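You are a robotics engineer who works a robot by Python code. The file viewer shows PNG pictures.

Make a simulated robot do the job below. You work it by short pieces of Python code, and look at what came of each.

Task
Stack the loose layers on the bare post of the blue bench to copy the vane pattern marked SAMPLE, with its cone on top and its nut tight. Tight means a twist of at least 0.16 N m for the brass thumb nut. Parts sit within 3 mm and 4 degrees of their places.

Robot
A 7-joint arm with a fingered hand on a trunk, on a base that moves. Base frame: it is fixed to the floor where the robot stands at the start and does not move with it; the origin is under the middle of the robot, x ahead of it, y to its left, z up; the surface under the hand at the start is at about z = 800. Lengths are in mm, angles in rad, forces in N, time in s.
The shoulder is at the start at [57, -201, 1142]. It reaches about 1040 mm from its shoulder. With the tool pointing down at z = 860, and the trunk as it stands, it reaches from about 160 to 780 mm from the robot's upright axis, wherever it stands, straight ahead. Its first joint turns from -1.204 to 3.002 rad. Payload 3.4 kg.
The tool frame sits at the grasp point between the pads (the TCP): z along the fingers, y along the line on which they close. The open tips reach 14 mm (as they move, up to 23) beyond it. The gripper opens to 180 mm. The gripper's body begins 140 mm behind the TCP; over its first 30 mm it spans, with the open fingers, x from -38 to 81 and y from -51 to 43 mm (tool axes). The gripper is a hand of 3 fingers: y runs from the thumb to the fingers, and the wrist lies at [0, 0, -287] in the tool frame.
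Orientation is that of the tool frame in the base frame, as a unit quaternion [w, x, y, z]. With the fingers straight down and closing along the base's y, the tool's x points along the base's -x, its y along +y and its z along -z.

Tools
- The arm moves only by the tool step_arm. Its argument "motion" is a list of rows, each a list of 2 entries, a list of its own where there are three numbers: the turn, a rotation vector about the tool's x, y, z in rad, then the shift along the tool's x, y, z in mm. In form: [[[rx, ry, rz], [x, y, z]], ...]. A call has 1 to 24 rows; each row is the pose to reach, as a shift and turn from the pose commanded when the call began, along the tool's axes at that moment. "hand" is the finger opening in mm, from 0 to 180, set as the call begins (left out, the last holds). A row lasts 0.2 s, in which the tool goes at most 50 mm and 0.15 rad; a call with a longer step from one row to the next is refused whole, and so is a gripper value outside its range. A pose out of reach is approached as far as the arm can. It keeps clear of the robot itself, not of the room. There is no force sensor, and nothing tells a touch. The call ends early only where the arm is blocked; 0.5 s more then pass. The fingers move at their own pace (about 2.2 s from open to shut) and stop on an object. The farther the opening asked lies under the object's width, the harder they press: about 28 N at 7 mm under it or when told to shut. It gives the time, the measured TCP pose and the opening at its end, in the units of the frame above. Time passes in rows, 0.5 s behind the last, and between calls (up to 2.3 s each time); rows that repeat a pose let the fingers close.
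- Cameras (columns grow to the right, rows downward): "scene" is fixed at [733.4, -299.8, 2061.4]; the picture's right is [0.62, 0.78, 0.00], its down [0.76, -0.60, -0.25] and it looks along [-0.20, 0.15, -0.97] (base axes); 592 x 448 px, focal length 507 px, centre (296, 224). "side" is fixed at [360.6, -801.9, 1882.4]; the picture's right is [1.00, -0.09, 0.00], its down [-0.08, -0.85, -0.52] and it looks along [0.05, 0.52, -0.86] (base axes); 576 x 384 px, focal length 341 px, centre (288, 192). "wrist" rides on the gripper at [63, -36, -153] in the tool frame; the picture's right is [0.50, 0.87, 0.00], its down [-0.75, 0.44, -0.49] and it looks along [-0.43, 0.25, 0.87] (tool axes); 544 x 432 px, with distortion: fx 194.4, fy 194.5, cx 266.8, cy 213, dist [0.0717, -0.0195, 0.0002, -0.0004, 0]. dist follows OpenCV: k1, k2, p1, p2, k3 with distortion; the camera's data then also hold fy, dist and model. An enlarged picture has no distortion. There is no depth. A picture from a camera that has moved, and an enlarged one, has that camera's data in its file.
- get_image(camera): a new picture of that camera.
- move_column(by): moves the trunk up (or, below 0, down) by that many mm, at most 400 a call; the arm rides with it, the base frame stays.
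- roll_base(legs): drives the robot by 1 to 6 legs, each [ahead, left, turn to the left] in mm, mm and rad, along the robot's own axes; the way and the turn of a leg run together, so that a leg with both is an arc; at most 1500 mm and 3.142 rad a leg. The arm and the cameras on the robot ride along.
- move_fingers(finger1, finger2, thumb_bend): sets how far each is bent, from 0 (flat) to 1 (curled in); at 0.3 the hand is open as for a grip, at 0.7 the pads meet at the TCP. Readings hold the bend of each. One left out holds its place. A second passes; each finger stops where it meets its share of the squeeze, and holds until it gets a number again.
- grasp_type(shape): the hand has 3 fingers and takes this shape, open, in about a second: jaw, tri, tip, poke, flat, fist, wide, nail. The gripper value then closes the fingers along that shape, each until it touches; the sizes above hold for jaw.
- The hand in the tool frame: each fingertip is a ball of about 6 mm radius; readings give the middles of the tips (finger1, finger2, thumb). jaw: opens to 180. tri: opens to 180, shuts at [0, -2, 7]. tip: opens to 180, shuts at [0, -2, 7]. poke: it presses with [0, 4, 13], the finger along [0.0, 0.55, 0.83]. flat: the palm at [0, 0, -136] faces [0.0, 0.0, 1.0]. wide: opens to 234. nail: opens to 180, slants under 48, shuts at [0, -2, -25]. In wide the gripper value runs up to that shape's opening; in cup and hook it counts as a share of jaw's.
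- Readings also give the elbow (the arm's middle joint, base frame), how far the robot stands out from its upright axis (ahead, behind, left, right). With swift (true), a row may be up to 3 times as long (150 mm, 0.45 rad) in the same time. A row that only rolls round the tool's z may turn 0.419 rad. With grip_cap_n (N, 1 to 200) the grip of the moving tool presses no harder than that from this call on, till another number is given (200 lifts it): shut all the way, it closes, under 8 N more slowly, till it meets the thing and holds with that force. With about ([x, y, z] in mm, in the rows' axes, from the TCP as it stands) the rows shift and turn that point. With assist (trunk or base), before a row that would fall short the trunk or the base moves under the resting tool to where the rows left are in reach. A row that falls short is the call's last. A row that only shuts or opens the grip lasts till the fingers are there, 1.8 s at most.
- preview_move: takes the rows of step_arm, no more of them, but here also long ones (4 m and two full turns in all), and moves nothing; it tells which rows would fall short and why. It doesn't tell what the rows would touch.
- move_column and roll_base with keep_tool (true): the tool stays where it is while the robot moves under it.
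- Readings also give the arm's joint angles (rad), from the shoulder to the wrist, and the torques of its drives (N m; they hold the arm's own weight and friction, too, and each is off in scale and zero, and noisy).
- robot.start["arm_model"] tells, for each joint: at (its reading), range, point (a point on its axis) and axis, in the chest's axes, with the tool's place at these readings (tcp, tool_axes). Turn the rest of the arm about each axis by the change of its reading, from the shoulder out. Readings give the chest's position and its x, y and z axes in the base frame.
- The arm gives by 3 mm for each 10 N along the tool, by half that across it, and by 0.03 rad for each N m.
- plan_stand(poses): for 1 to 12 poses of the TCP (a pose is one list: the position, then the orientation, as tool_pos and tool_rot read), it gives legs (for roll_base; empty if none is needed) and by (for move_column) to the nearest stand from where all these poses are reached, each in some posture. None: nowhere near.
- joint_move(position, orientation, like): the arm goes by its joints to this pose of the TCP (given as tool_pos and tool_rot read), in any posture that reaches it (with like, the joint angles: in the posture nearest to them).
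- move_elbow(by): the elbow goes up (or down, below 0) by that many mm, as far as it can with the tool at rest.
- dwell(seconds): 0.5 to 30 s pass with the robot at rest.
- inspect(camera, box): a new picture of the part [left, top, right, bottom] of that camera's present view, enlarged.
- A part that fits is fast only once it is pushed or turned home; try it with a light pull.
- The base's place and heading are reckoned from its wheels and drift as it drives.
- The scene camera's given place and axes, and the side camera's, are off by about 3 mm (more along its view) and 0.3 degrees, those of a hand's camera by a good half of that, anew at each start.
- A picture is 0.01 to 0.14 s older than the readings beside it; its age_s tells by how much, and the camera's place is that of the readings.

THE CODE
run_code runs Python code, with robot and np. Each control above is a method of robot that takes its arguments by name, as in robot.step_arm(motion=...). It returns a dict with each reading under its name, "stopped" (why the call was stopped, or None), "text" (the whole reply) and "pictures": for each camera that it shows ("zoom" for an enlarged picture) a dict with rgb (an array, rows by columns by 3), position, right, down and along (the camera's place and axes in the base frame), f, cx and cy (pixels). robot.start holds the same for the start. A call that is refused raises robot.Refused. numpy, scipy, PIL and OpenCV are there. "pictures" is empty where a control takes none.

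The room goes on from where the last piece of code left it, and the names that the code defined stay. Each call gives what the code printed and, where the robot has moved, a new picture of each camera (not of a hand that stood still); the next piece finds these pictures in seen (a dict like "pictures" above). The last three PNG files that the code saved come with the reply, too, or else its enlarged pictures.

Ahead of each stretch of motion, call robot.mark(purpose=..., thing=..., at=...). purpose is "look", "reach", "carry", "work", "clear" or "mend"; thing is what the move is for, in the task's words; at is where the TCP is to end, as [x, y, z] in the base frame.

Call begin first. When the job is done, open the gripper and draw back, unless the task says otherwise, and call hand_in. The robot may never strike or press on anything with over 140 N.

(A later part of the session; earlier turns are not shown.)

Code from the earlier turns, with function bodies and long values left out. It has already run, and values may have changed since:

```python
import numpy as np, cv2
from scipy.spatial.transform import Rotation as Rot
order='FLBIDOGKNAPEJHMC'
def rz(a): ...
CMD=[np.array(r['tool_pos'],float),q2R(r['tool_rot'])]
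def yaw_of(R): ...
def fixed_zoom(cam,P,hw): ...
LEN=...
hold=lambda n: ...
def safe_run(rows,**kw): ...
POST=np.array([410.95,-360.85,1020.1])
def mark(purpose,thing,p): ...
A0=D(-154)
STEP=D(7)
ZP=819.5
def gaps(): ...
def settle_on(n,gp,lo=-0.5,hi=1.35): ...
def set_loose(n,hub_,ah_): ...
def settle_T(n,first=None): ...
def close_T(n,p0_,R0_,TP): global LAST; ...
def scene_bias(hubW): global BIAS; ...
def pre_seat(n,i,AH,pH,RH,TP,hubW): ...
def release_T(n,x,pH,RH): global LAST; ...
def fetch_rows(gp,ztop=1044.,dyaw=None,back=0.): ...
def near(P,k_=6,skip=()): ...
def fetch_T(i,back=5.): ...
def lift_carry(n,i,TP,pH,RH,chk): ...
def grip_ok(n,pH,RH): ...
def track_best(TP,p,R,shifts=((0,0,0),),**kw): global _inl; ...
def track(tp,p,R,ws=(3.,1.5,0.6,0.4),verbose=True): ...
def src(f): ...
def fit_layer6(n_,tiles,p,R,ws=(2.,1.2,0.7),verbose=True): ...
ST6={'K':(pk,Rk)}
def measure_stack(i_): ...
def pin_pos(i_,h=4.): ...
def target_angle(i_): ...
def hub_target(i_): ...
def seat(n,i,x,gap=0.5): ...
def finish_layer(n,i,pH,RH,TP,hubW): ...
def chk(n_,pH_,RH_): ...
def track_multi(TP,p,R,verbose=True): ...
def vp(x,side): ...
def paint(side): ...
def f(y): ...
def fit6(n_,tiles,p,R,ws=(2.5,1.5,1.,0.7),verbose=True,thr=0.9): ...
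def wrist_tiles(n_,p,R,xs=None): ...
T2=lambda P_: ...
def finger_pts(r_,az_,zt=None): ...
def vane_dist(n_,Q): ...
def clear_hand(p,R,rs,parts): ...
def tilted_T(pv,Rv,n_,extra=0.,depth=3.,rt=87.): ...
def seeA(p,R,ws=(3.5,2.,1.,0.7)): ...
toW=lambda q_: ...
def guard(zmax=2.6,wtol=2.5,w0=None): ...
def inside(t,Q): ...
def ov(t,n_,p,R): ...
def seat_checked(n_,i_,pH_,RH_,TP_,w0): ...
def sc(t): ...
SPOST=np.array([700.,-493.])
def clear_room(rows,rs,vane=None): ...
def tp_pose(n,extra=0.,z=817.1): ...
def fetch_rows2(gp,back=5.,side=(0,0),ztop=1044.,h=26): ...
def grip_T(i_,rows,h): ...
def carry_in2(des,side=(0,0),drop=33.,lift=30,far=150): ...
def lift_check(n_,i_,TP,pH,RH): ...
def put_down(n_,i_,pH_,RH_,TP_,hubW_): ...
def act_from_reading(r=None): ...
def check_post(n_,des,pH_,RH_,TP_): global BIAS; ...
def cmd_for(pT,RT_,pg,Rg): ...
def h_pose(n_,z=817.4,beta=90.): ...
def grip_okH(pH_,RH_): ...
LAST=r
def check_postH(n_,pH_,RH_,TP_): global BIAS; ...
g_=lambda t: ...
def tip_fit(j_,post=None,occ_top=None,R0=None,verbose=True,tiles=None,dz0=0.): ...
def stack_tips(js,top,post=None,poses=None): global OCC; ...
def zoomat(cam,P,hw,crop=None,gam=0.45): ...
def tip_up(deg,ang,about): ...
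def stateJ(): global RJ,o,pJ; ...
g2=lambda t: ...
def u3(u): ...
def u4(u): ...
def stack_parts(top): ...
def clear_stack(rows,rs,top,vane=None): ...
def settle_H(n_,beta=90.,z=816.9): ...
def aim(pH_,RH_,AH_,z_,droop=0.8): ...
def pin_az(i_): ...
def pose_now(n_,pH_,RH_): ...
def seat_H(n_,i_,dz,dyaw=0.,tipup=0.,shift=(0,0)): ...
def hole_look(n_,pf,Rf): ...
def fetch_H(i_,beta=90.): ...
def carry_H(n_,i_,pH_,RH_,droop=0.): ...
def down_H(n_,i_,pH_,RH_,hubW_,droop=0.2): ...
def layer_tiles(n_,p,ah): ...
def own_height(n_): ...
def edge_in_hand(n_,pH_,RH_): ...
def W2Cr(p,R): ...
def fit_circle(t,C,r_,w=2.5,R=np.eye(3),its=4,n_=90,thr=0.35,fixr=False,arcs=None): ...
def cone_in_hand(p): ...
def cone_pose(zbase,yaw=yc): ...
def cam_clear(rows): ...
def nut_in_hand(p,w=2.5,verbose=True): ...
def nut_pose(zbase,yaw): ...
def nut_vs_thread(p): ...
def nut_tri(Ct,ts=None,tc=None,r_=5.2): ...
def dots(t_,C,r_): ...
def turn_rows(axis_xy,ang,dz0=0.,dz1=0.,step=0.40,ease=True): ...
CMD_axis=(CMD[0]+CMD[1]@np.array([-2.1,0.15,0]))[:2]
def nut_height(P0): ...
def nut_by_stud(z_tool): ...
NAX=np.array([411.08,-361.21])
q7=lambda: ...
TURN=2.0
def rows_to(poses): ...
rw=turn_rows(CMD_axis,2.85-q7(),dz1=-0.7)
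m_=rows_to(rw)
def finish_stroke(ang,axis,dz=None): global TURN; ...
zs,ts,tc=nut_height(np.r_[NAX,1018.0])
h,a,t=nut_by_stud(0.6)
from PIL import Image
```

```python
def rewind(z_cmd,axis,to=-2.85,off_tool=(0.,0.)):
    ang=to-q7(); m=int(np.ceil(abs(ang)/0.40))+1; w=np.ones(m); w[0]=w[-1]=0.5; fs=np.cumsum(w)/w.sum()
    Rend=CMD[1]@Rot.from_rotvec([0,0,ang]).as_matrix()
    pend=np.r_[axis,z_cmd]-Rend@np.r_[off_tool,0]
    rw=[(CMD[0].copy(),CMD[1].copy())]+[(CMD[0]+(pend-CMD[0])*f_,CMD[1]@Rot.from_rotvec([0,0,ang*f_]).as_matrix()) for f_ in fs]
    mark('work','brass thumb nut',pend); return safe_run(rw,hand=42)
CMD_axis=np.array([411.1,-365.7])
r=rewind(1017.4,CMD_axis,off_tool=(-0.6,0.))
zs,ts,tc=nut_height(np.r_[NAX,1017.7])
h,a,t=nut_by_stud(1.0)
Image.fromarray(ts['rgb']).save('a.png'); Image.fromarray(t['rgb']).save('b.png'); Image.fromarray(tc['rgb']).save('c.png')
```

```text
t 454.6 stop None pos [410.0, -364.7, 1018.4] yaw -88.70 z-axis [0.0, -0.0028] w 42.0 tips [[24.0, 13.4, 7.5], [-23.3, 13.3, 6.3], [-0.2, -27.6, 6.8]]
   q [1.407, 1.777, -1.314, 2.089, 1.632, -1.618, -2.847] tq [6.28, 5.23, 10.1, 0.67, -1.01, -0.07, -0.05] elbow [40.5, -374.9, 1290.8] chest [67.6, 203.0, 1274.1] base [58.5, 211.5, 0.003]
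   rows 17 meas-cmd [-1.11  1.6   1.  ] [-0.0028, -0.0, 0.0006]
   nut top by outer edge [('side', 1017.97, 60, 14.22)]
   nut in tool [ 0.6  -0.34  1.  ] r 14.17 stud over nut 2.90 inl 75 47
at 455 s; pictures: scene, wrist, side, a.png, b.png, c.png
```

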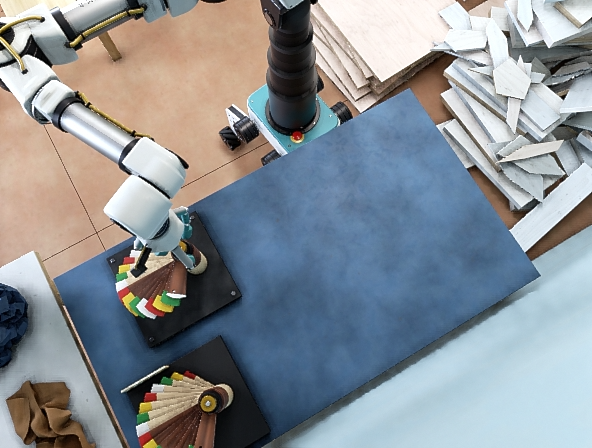

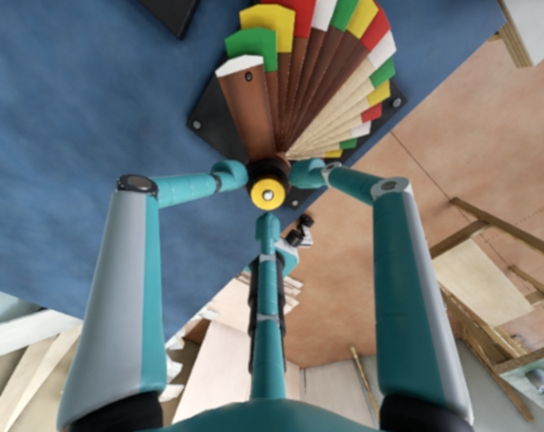

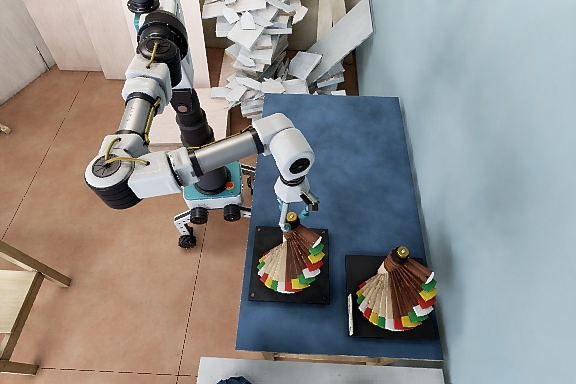

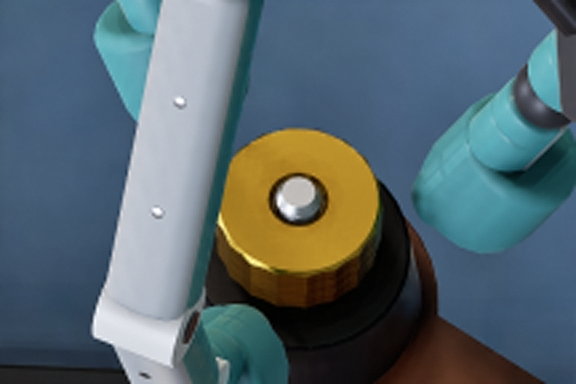

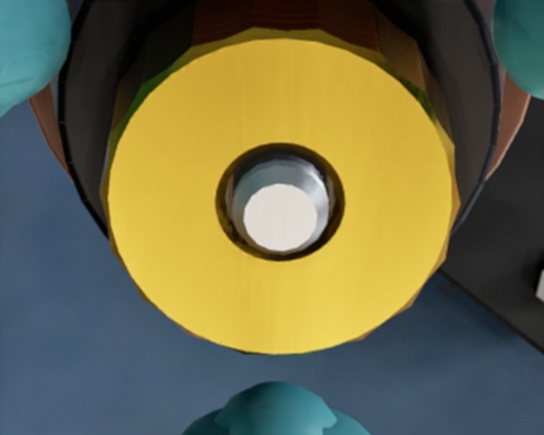

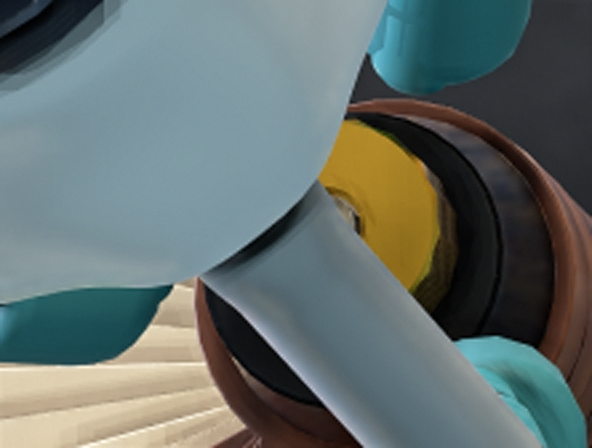

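```python
PITCH=1.38
def stroke(ang,axis,dz=None,grip=True):
    global TURN
    rw=turn_rows(axis,ang,dz1=-PITCH*ang/(2*np.pi) if dz is None else dz)
    mark('work','brass thumb nut',rw[-1][0])
    r=safe_run(([(CMD[0].copy(),CMD[1].copy())] if grip else [])+rw,**({'hand':14} if grip else {})); TURN+=ang; return r
CMD_axis=np.array([411.15,-366.15])
r=stroke(2.85-q7(),CMD_axis)
print('TURN',TURN)
zs,ts,tc=nut_height(np.r_[NAX,1016.7])
h,a,t=nut_by_stud(2.0)
Image.fromarray(ts['rgb']).save('a.png'); Image.fromarray(t['rgb']).save('b.png'); Image.fromarray(tc['rgb']).save('c.png')
```

```text
t 459.2 stop None pos [410.5, -364.0, 1016.1] yaw -55.28 z-axis [-0.0036, -0.0026] w 28.1 tips [[16.1, 9.1, 5.2], [-13.8, 8.2, 6.1], [-0.4, -16.6, 5.2]]
   q [1.384, 1.777, -1.311, 2.089, 1.627, -1.602, 2.857] tq [6.12, 6.71, 11.47, -0.41, -1.79, -0.09, 0.06] elbow [43.7, -370.7, 1295.5] chest [68.8, 204.2, 1277.2] base [58.5, 211.5, 0.003]
   rows 17 meas-cmd [-0.7   2.3  -0.05] [-0.0026, 0.0036, -0.0023]
TURN 11.296
   nut top by outer edge []
   nut in tool [0.26 1.07 2.  ] r 14.45 stud over nut 3.91 inl 45 40
at 459 s; pictures: scene, wrist, side, a.png, b.png, c.png
```

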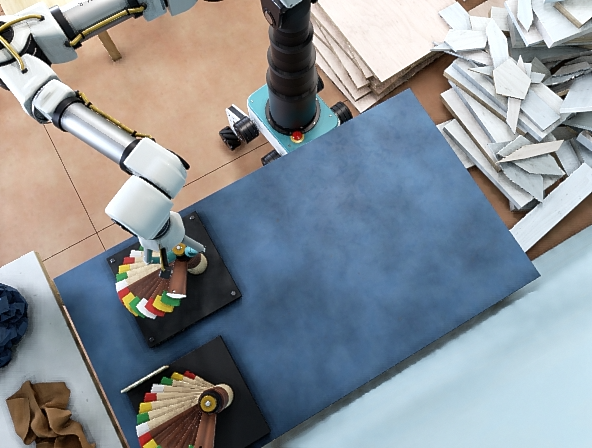

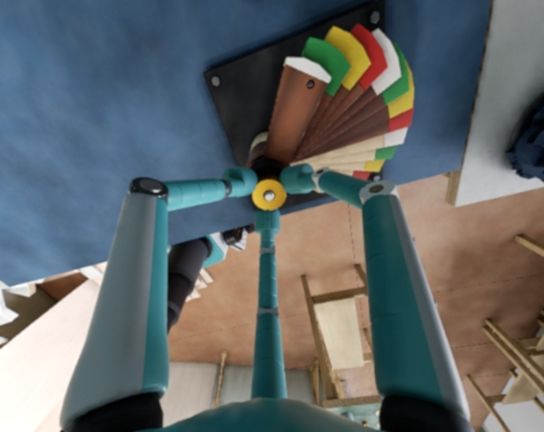

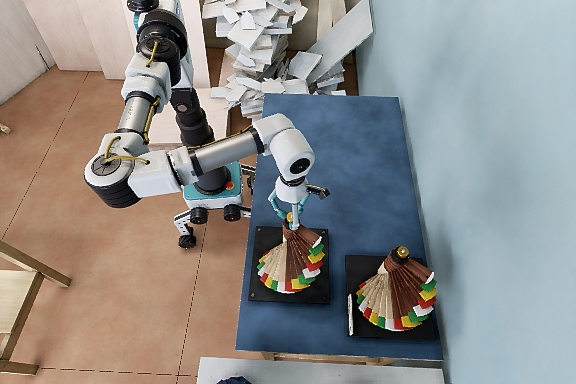

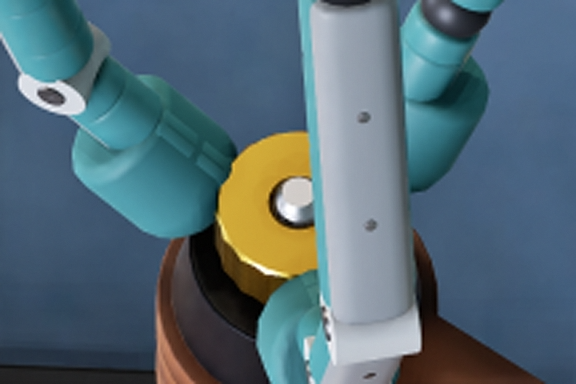

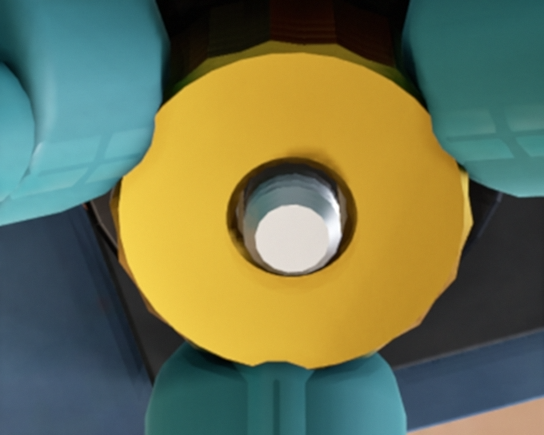

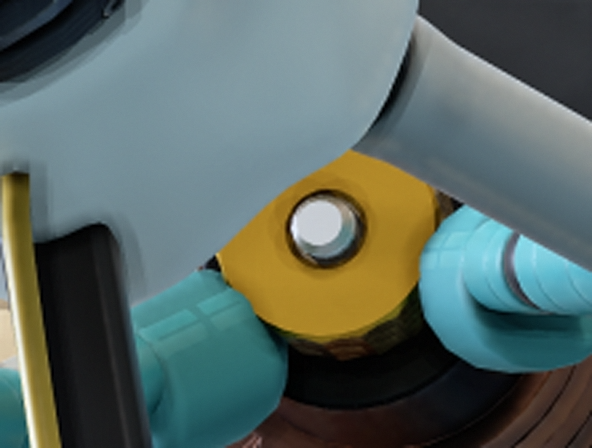

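```python
r=rewind(1016.6,CMD_axis)
zs,ts,tc=nut_height(np.r_[NAX,1016.7])
h,a,t=nut_by_stud(2.5)
Image.fromarray(ts['rgb']).save('a.png'); Image.fromarray(t['rgb']).save('b.png')
sp=fixed_zoom('side',np.r_[700,-493,1014.],12); Image.fromarray(sp['rgb']).save('c.png')
```

```text
t 464.1 stop None pos [411.5, -364.9, 1016.5] yaw -88.38 z-axis [0.0014, 0.0014] w 41.9 tips [[23.4, 13.3, 7.1], [-24.7, 13.7, 8.0], [0.1, -27.1, 7.8]]
   q [1.396, 1.777, -1.312, 2.084, 1.632, -1.607, -2.857] tq [5.6, 5.39, 10.45, 0.11, -0.89, 0.0, -0.04] elbow [41.9, -373.5, 1294.1] chest [68.7, 202.4, 1275.0] base [58.5, 211.5, 0.003]
   rows 17 meas-cmd [ 0.35  1.25 -0.1 ] [0.0014, -0.0014, -0.0037]
   nut top by outer edge [('side', 1016.84, 56, 14.22)]
   nut in tool [-0.73  0.65  2.5 ] r 14.31 stud over nut 4.10 inl 74 43
at 464 s; pictures: scene, wrist, side, a.png, b.png, c.png
```

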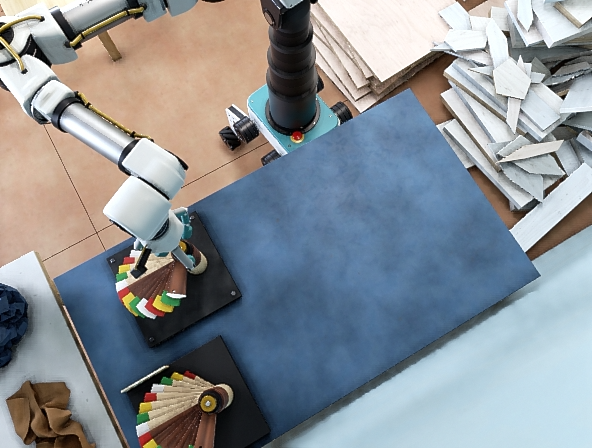

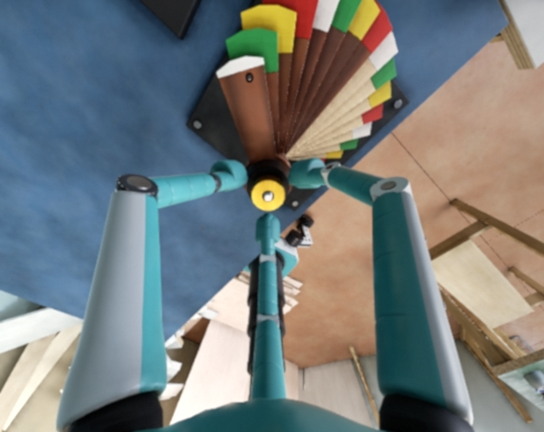

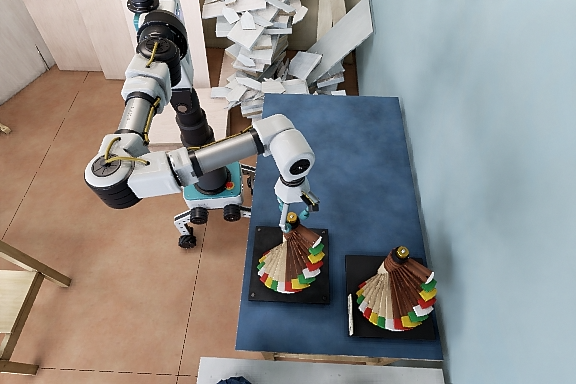

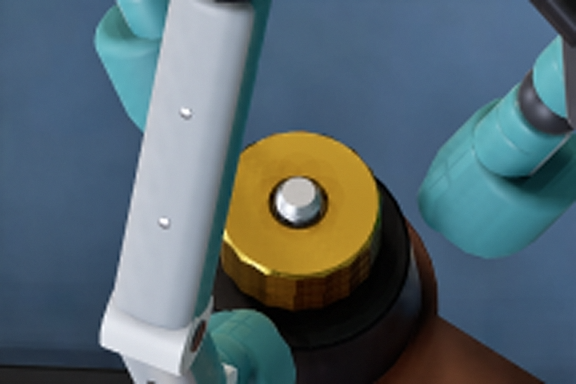

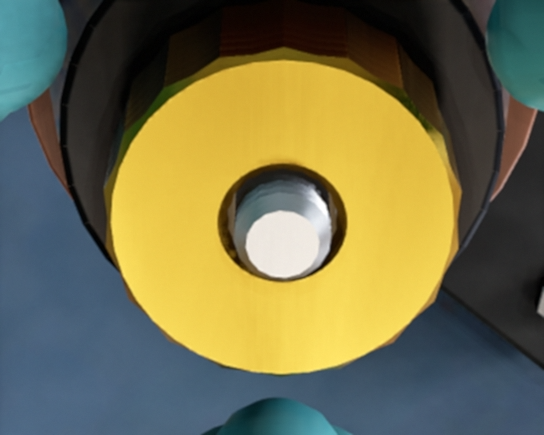

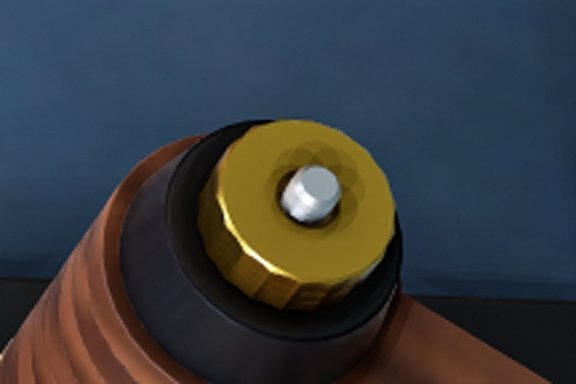

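```python
PITCH=1.27
CMD_axis=np.array([411.15,-366.0])
r=stroke(2.85-q7(),CMD_axis)
print('TURN',TURN)
h,a,t=nut_by_stud(2.0)
if abs(LAST['joint torques'][6])<0.14:
    r=rewind(1015.6,CMD_axis)
    zs,ts,tc=nut_height(np.r_[NAX,1015.7])
    h,a,t=nut_by_stud(2.5)
    Image.fromarray(ts['rgb']).save('a.png'); Image.fromarray(t['rgb']).save('b.png')
```

```text
t 468.7 stop None pos [410.7, -364.6, 1014.7] yaw -55.44 z-axis [-0.0009, -0.0018] w 27.9 tips [[16.5, 9.8, 6.2], [-15.8, 9.5, 5.7], [-0.4, -16.1, 5.8]]
   q [1.34, 1.78, -1.276, 2.087, 1.634, -1.59, 2.855] tq [6.49, 7.91, 11.94, -1.02, -2.01, -0.25, 0.03] elbow [43.3, -371.1, 1298.3] chest [68.1, 202.8, 1275.6] base [58.5, 211.5, 0.003]
   rows 17 meas-cmd [-0.53  1.53 -0.75] [-0.0018, 0.0009, -0.005]
TURN 17.003
   nut in tool [-0.01  1.23  2.  ] r 14.46 stud over nut 4.99 inl 46 47
t 473.7 stop None pos [410.1, -363.6, 1015.1] yaw -88.38 z-axis [0.0043, -0.0014] w 42.1 tips [[25.2, 14.5, 6.7], [-23.8, 13.6, 7.2], [0.5, -27.4, 6.8]]
   q [1.37, 1.782, -1.293, 2.091, 1.632, -1.6, -2.855] tq [5.32, 5.25, 10.11, 0.02, -0.92, -0.16, -0.04] elbow [38.3, -376.5, 1290.9] chest [69.6, 202.3, 1273.4] base [58.5, 211.5, 0.003]
   rows 17 meas-cmd [-1.05  2.4  -0.5 ] [-0.0014, -0.0043, -0.0017]
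   nut top by outer edge [('side', 1015.75, 60, 14.2)]
   nut in tool [-0.46 -0.17  2.5 ] r 14.37 stud over nut 5.17 inl 75 49
at 474 s; pictures: scene, wrist, side, a.png, b.png
```

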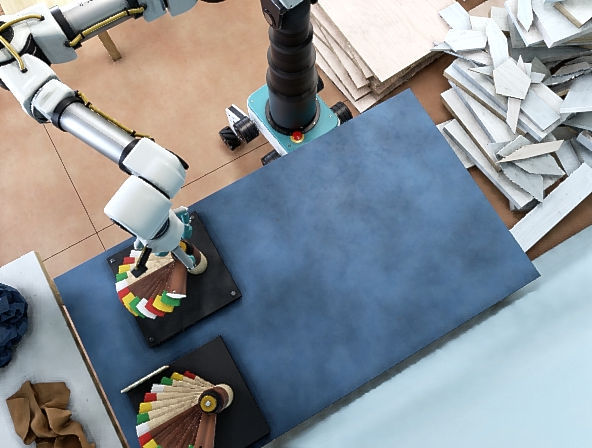

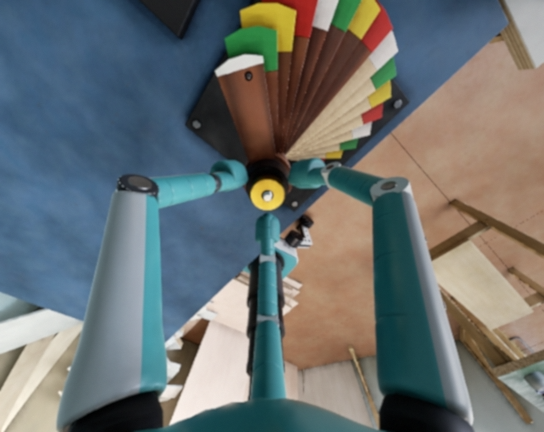

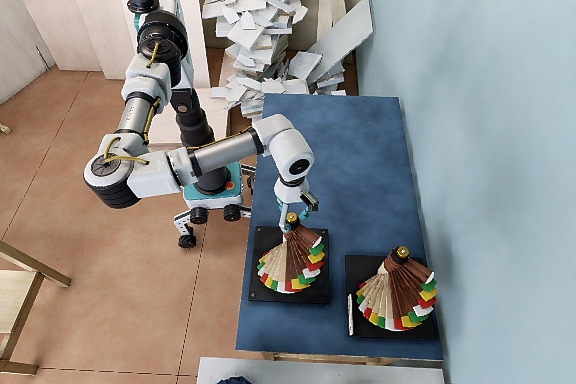

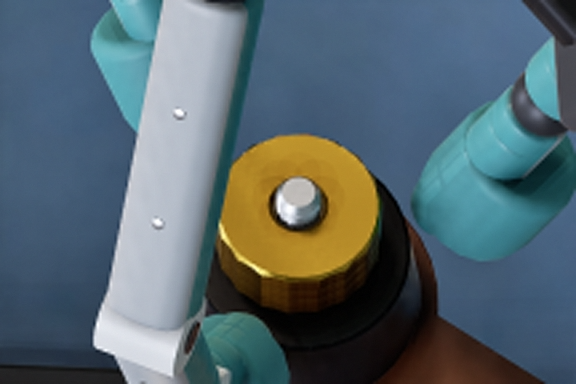

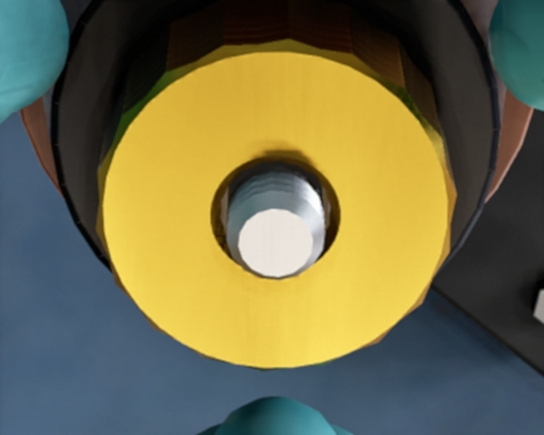

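```python
def tq7(): return LAST['joint torques'][6]
r=stroke(3.2,CMD_axis)
print('TURN',TURN,'tq',tq7())
while tq7()<0.15 and q7()<2.8:
    r=stroke(min(0.85,2.85-q7()),CMD_axis,grip=False); print('TURN',TURN,'tq',tq7())
h,a,t=nut_by_stud(2.0)
zs,ts,tc=nut_height(np.r_[NAX,1014.7])
Image.fromarray(ts['rgb']).save('a.png'); Image.fromarray(t['rgb']).save('b.png')
```

```text
t 476.9 stop None pos [412.1, -364.7, 1013.9] yaw 88.22 z-axis [0.0, 0.0] w 27.5 tips [[14.7, 8.0, 6.8], [-14.8, 8.8, 6.7], [0.2, -17.2, 5.9]]
   q [1.396, 1.778, -1.321, 2.087, 1.627, -1.6, 0.346] tq [7.82, 6.01, 11.96, -0.63, -1.95, -0.38, 0.04] elbow [42.3, -371.8, 1292.2] chest [68.1, 201.8, 1274.1] base [58.5, 211.6, 0.003]
   rows 10 meas-cmd [ 0.95  1.3  -1.05] [0.0, 0.0, -0.0027]
TURN 20.203 tq 0.04
t 478.3 stop None pos [410.7, -365.9, 1013.4] yaw 39.88 z-axis [0.0005, 0.0044] w 27.5 tips [[13.6, 8.3, 6.0], [-14.4, 7.9, 6.3], [0.1, -18.3, 5.9]]
   q [1.347, 1.782, -1.279, 2.086, 1.635, -1.588, 1.189] tq [7.3, 7.87, 12.84, 0.09, -1.47, -0.42, 0.06] elbow [42.1, -372.6, 1297.8] chest [70.0, 200.9, 1275.6] base [58.5, 211.5, 0.003]
   rows 4 meas-cmd [-0.45  0.1  -1.38] [0.0044, -0.0005, 0.0036]
TURN 21.053 tq 0.06
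t 480.2 stop None pos [411.0, -367.0, 1013.1] yaw -9.06 z-axis [0.002, -0.0002] w 27.4 tips [[13.6, 8.3, 6.0], [-14.4, 7.9, 6.3], [0.1, -18.3, 5.9]]
   q [1.323, 1.785, -1.253, 2.089, 1.641, -1.588, 2.042] tq [8.01, 6.72, 12.45, 1.29, -0.47, -0.04, 0.06] elbow [39.6, -372.6, 1297.2] chest [69.7, 199.4, 1272.4] base [58.4, 211.5, 0.003]
   rows 4 meas-cmd [-0.15 -1.   -1.51] [-0.0002, -0.002, -0.0006]
TURN 21.903000000000002 tq 0.06
t 481.5 stop None pos [409.4, -365.9, 1013.0] yaw -55.54 z-axis [0.0008, -0.0027] w 27.6 tips [[14.5, 8.2, 6.0], [-14.4, 7.9, 6.3], [0.1, -18.3, 5.9]]
   q [1.353, 1.784, -1.285, 2.096, 1.628, -1.592, 2.861] tq [8.06, 4.18, 13.77, 0.74, -0.76, 0.82, 0.08] elbow [39.6, -372.6, 1297.2] chest [69.3, 200.7, 1275.5] base [58.5, 211.5, 0.003]
   rows 4 meas-cmd [-1.75  0.1  -1.45] [-0.0027, -0.0008, -0.0037]
TURN 22.711000000000002 tq 0.08
   nut in tool [-1.11 -0.62  2.  ] r 14.48 stud over nut 6.13 inl 47 48
   nut top by outer edge []
at 482 s; pictures: scene, wrist, side, a.png, b.png
```

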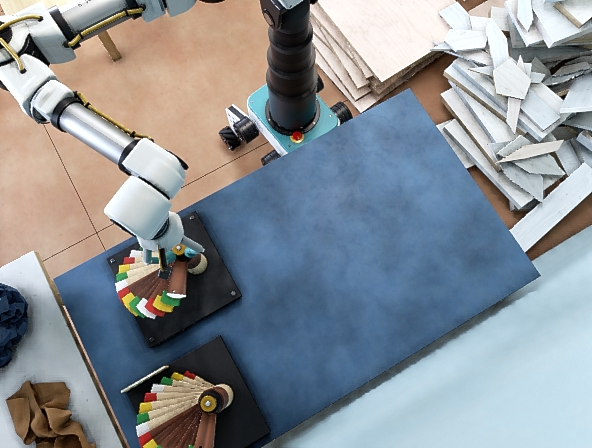

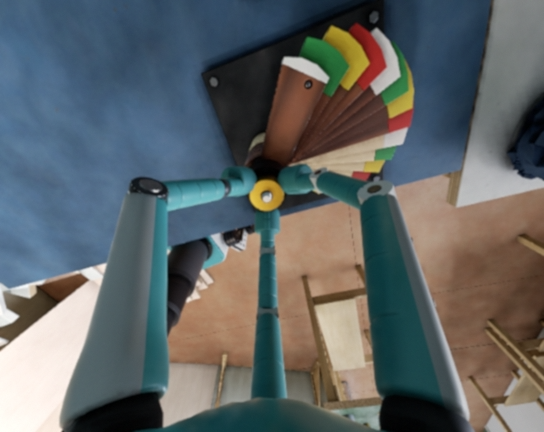

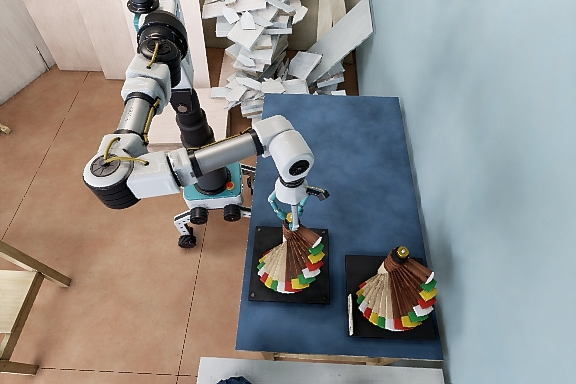

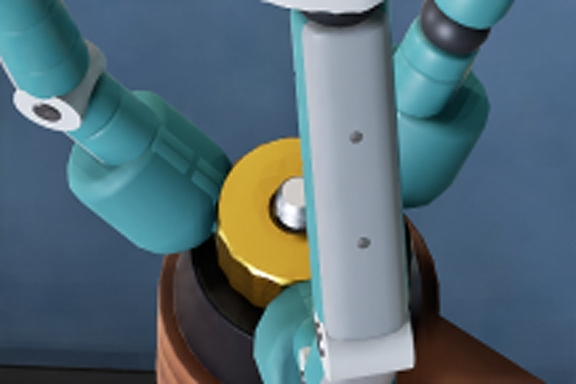

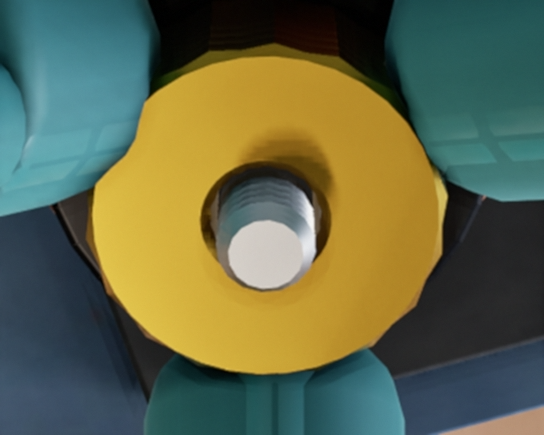

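```python
CMD_axis=np.array([411.15,-366.0])
r=rewind(1015.2,CMD_axis)
zs,ts,tc=nut_height(np.r_[NAX,1014.6])
h,a,t=nut_by_stud(2.5)
Image.fromarray(ts['rgb']).save('a.png'); Image.fromarray(t['rgb']).save('b.png')
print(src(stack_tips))
o=fit6('C',layer_tiles('C',ST6['C'][0],yaw_of(ST6['C'][1])),*ST6['C']); print(o)
```

```text
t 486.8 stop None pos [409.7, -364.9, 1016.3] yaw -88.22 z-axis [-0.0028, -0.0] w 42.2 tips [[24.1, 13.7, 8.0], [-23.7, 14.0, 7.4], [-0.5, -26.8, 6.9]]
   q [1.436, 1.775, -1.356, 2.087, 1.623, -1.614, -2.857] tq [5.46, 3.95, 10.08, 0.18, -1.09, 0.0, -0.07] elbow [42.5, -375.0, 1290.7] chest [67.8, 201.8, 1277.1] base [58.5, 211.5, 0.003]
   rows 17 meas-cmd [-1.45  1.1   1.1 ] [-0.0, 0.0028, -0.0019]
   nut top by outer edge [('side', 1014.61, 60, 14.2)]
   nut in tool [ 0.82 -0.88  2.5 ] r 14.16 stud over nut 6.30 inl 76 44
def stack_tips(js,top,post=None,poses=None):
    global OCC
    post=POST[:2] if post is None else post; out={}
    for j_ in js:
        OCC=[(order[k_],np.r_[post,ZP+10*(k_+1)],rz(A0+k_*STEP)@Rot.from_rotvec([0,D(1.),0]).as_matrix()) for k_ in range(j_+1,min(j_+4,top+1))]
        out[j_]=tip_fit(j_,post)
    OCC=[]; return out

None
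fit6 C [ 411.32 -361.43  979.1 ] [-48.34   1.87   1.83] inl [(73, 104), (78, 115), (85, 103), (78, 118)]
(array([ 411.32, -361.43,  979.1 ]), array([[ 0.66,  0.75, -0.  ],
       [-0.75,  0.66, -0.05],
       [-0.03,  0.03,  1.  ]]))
at 487 s; pictures: scene, wrist, side, a.png, b.png
```

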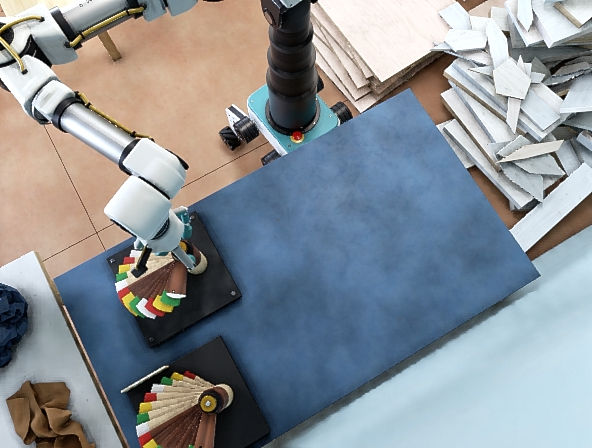

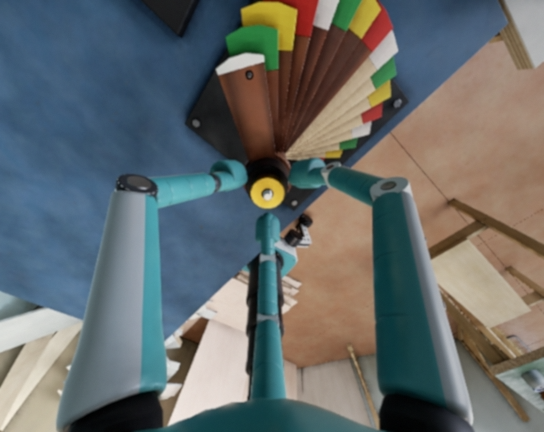

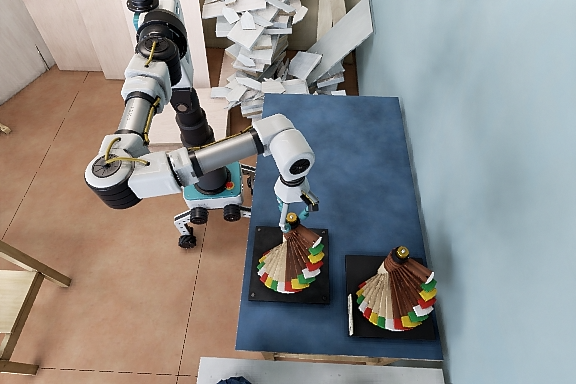

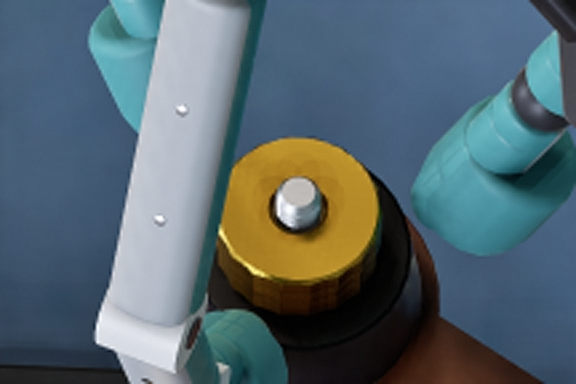

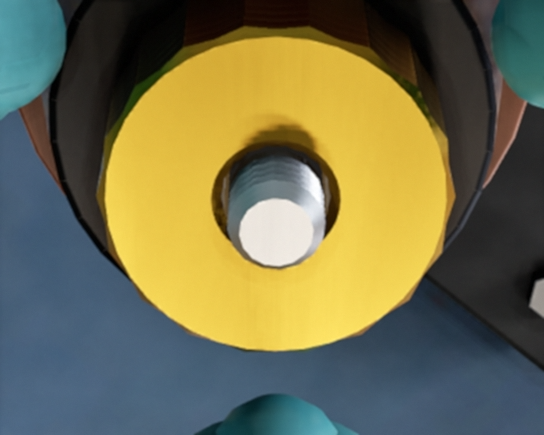

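```python
r=stroke(0.85,CMD_axis,dz=-0.4); print('TURN',TURN,'tq',tq7())
while tq7()<0.17 and q7()<2.8:
    r=stroke(min(0.85,2.85-q7()),CMD_axis,grip=False); print('TURN',TURN,'tq',tq7())
h,a,t=nut_by_stud(2.5)
zs,ts,tc=nut_height(np.r_[NAX,1014.0])
Image.fromarray(ts['rgb']).save('a.png'); Image.fromarray(t['rgb']).save('b.png')
```

```text
t 489.3 stop None pos [410.6, -365.8, 1014.2] yaw -136.82 z-axis [0.0015, -0.0037] w 27.3 tips [[15.6, 7.4, 6.6], [-14.5, 8.6, 5.8], [-0.9, -17.2, 5.2]]
   q [1.384, 1.78, -1.318, 2.089, 1.623, -1.593, -2.007] tq [6.11, 5.28, 11.24, -0.1, -1.25, -0.12, 0.03] elbow [40.1, -372.9, 1297.2] chest [67.9, 201.5, 1277.0] base [58.5, 211.6, 0.003]
   rows 5 meas-cmd [-0.55  0.2  -0.6 ] [-0.0037, -0.0015, -0.0002]
TURN 23.561000000000003 tq 0.03
t 490.6 stop None pos [409.9, -364.9, 1014.4] yaw 174.50 z-axis [-0.0018, 0.0041] w 27.4 tips [[14.8, 9.4, 5.8], [-16.1, 8.4, 6.3], [0.2, -15.5, 4.7]]
   q [1.356, 1.782, -1.285, 2.084, 1.639, -1.597, -1.164] tq [6.5, 4.86, 11.9, -0.39, -1.46, 0.57, 0.09] elbow [39.7, -372.2, 1298.6] chest [68.5, 201.9, 1273.7] base [58.4, 211.5, 0.003]
   rows 4 meas-cmd [-1.25  1.1  -0.23] [0.0041, 0.0018, 0.0002]
TURN 24.411000000000005 tq 0.09
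t 492.7 stop None pos [410.4, -364.0, 1014.1] yaw 126.51 z-axis [0.0018, 0.0036] w 27.4 tips [[15.9, 5.4, 5.5], [-13.5, 11.1, 5.3], [0.2, -15.5, 4.7]]
   q [1.389, 1.784, -1.316, 2.091, 1.632, -1.595, -0.323] tq [7.73, 7.21, 12.55, -0.18, -1.71, -0.38, 0.32] elbow [41.6, -371.5, 1293.6] chest [68.4, 202.8, 1276.5] base [58.5, 211.6, 0.003]
   rows 4 meas-cmd [-0.75  2.   -0.36] [0.0036, -0.0018, 0.0126]
TURN 25.261000000000006 tq 0.32
   nut in tool [-0.64  0.45  2.5 ] r 14.77 stud over nut 7.89 inl 39 33
   nut top by outer edge [('side', 1014.19, 39, 14.26), ('scene', 1012.81, 25, 14.68)]
at 493 s; pictures: scene, wrist, side, a.png, b.png
```

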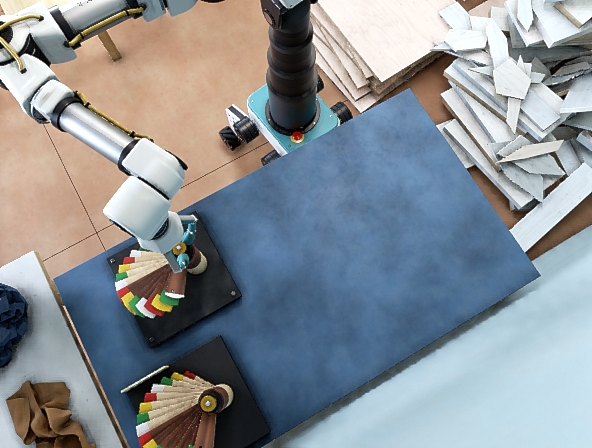

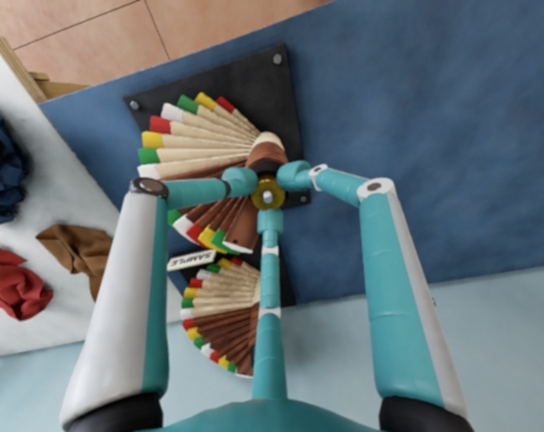

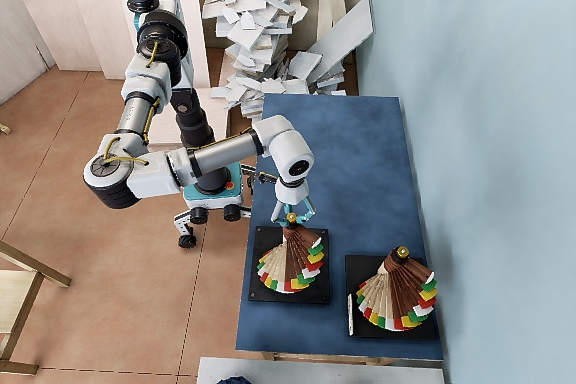

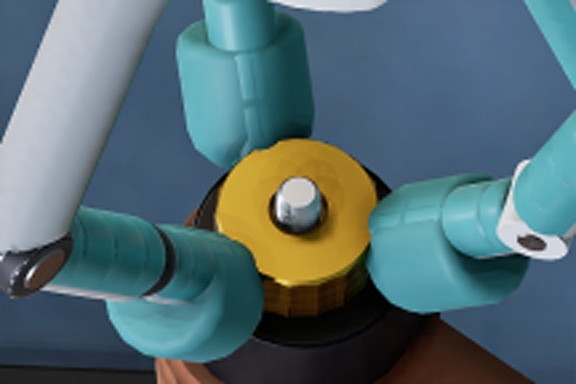

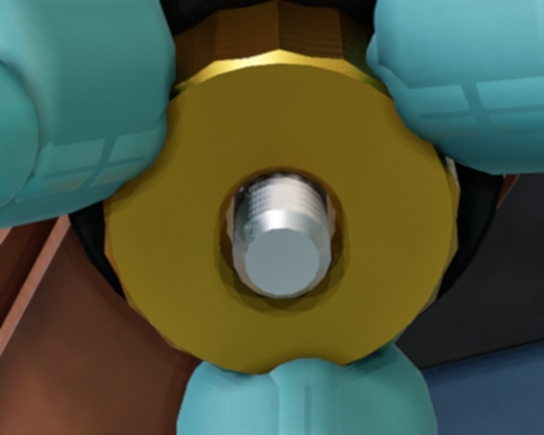

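```python
o=fit6('C',layer_tiles('C',ST6['C'][0],yaw_of(ST6['C'][1])),*ST6['C'])
print(order, np.degrees(A0),np.degrees(STEP), np.degrees(A0+15*STEP))
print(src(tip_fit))
try:
    st=stack_tips([2,5,8,11,14],15); print(st)
except Exception as e: print('ERR',e)
ta=fixed_zoom('side',np.r_[POST[0],POST[1]-50,900.],130); tb=fixed_zoom('side',np.r_[700,-543,900.],130)
Image.fromarray(ta['rgb']).save('a.png'); Image.fromarray(tb['rgb']).save('b.png')
tw=robot.inspect(camera='wrist',box=[215,110,320,194])['pictures']['zoom']; Image.fromarray(tw['rgb']).save('c.png')
```

```text
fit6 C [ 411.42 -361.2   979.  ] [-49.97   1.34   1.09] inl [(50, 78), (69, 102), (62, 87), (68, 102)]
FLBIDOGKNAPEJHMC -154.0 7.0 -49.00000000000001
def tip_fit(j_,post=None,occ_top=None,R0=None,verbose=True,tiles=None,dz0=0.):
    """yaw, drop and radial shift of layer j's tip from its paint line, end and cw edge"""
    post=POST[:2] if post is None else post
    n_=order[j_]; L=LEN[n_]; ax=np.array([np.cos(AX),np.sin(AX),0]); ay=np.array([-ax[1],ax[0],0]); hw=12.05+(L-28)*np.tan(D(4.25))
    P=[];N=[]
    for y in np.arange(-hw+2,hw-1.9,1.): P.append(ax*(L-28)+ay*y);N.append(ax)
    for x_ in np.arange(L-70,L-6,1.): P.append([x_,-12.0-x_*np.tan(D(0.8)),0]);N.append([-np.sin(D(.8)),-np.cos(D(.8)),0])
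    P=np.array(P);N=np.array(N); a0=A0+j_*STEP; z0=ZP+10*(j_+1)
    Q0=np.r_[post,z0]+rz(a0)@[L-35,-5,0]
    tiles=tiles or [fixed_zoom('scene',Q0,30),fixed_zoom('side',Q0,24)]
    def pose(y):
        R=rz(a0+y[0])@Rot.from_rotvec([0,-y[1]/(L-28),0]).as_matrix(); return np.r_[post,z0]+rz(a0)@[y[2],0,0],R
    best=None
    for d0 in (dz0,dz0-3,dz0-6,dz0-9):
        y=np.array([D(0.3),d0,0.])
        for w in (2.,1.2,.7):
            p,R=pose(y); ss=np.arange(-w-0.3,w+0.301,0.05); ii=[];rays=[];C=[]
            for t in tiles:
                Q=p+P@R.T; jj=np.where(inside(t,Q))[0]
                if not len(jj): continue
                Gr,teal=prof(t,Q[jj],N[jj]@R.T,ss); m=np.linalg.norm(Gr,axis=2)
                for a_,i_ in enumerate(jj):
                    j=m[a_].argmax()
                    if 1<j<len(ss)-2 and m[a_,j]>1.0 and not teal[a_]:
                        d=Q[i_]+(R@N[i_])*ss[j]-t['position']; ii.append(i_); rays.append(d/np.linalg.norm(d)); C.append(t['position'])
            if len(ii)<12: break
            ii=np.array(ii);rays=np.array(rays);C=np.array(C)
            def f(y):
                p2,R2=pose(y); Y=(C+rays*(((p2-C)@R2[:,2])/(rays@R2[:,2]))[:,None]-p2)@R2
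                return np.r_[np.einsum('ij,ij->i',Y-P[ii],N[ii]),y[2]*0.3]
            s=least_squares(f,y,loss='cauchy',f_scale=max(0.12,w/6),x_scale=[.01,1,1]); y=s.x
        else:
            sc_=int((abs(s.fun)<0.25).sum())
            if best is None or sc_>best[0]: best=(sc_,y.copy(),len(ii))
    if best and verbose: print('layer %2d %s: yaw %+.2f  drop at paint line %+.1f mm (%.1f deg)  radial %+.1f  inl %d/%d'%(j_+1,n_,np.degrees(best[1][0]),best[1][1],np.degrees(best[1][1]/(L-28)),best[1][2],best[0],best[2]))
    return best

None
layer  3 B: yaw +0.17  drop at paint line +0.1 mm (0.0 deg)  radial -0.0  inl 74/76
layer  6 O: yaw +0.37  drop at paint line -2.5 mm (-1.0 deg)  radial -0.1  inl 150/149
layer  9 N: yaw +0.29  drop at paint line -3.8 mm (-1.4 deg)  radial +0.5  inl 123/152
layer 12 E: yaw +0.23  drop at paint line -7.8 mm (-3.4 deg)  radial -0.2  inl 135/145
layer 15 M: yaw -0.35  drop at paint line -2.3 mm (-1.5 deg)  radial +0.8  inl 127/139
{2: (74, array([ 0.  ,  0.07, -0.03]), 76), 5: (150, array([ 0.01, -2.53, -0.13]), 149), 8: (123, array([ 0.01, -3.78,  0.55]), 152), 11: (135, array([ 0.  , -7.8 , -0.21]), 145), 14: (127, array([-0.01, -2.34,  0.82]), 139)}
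at 493 s; pictures: a.png, b.png, c.png
```

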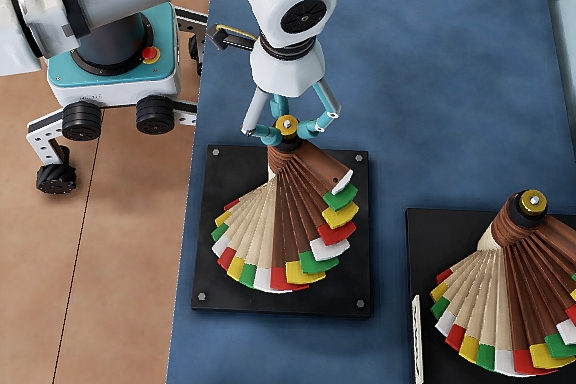

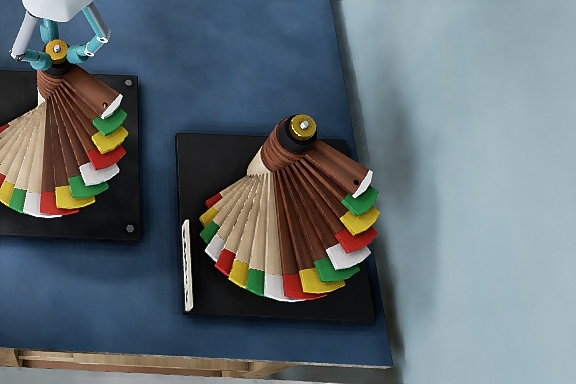

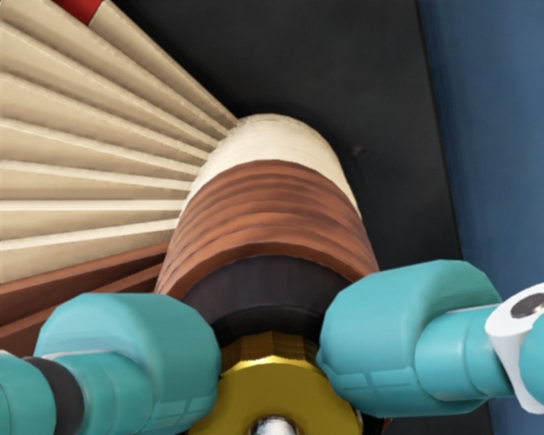

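```python
print(SPOST, LEN, ZP)
js=[2,4,6,7,8,9,10,11,12,13,14]
print('SAMPLE'); ss_=stack_tips(js,15,post=np.array(SPOST[:2],float))
print('MINE'); ms_=stack_tips(js,15)
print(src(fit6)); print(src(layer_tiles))
```

```text
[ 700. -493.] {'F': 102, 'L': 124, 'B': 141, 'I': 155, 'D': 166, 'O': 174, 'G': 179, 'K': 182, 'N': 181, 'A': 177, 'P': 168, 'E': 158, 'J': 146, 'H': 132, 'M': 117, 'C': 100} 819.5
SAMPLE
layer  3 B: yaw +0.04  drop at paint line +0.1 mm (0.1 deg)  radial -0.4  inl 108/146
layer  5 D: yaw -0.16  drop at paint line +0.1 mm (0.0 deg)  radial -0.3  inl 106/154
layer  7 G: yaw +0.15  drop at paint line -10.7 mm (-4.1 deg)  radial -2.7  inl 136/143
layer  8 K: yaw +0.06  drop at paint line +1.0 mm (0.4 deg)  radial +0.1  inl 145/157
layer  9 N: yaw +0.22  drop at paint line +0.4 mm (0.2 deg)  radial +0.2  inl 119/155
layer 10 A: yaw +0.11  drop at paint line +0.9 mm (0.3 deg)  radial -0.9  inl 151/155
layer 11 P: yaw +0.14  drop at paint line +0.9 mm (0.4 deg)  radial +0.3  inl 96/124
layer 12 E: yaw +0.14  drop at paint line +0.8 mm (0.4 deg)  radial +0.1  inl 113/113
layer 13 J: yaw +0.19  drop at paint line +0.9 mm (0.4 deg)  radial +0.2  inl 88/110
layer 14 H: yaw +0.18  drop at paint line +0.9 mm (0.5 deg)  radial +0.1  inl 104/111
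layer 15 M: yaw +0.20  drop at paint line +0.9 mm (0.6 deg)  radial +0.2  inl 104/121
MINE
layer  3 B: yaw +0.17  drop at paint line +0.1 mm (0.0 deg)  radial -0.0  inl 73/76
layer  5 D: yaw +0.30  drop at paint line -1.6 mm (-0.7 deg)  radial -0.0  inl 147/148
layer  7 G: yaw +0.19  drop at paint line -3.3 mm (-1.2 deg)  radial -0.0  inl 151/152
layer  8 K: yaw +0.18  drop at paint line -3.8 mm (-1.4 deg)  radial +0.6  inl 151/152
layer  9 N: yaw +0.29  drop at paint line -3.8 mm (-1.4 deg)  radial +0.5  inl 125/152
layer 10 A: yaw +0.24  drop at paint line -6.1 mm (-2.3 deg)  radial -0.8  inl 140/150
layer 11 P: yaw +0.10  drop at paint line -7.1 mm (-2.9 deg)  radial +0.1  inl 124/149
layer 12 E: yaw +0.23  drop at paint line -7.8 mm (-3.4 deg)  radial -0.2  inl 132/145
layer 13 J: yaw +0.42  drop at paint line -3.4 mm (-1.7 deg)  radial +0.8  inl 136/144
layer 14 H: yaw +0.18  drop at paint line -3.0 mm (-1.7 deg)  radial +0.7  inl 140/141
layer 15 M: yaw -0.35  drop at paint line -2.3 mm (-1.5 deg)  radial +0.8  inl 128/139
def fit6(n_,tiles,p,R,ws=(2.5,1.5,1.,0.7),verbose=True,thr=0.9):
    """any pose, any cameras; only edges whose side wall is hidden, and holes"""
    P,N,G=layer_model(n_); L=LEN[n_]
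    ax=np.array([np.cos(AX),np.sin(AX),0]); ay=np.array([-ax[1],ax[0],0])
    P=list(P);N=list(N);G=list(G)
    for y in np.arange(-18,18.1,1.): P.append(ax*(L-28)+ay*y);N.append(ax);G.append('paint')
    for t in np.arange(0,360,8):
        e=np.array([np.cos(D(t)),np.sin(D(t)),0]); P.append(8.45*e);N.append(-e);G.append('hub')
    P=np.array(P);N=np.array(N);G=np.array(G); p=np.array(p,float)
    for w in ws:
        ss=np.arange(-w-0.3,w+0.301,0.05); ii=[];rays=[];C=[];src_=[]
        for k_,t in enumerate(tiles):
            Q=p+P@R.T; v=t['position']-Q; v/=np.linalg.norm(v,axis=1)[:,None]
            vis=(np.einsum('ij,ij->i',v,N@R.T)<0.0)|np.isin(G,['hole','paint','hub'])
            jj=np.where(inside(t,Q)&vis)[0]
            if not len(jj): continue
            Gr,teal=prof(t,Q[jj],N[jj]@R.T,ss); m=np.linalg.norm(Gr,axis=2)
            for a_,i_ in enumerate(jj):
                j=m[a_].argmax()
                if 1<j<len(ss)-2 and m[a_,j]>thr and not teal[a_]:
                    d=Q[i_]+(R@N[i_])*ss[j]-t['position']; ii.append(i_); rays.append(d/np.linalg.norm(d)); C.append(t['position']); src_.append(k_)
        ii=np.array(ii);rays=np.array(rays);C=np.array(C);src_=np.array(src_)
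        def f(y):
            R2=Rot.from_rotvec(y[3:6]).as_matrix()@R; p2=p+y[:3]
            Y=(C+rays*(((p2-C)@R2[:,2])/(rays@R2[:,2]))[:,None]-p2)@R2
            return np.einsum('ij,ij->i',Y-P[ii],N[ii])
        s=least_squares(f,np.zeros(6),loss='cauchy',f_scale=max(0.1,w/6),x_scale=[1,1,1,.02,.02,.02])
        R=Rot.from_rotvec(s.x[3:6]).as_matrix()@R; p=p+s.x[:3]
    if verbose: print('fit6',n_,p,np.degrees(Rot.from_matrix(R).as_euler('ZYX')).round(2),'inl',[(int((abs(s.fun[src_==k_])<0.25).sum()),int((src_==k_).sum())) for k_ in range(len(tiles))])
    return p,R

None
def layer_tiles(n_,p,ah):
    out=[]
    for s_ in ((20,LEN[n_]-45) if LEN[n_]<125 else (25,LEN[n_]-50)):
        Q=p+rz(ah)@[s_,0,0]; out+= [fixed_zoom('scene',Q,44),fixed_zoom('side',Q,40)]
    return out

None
at 493 s; pictures: 3731_zoom.png, 3732_zoom.png, 3733_zoom.png
```

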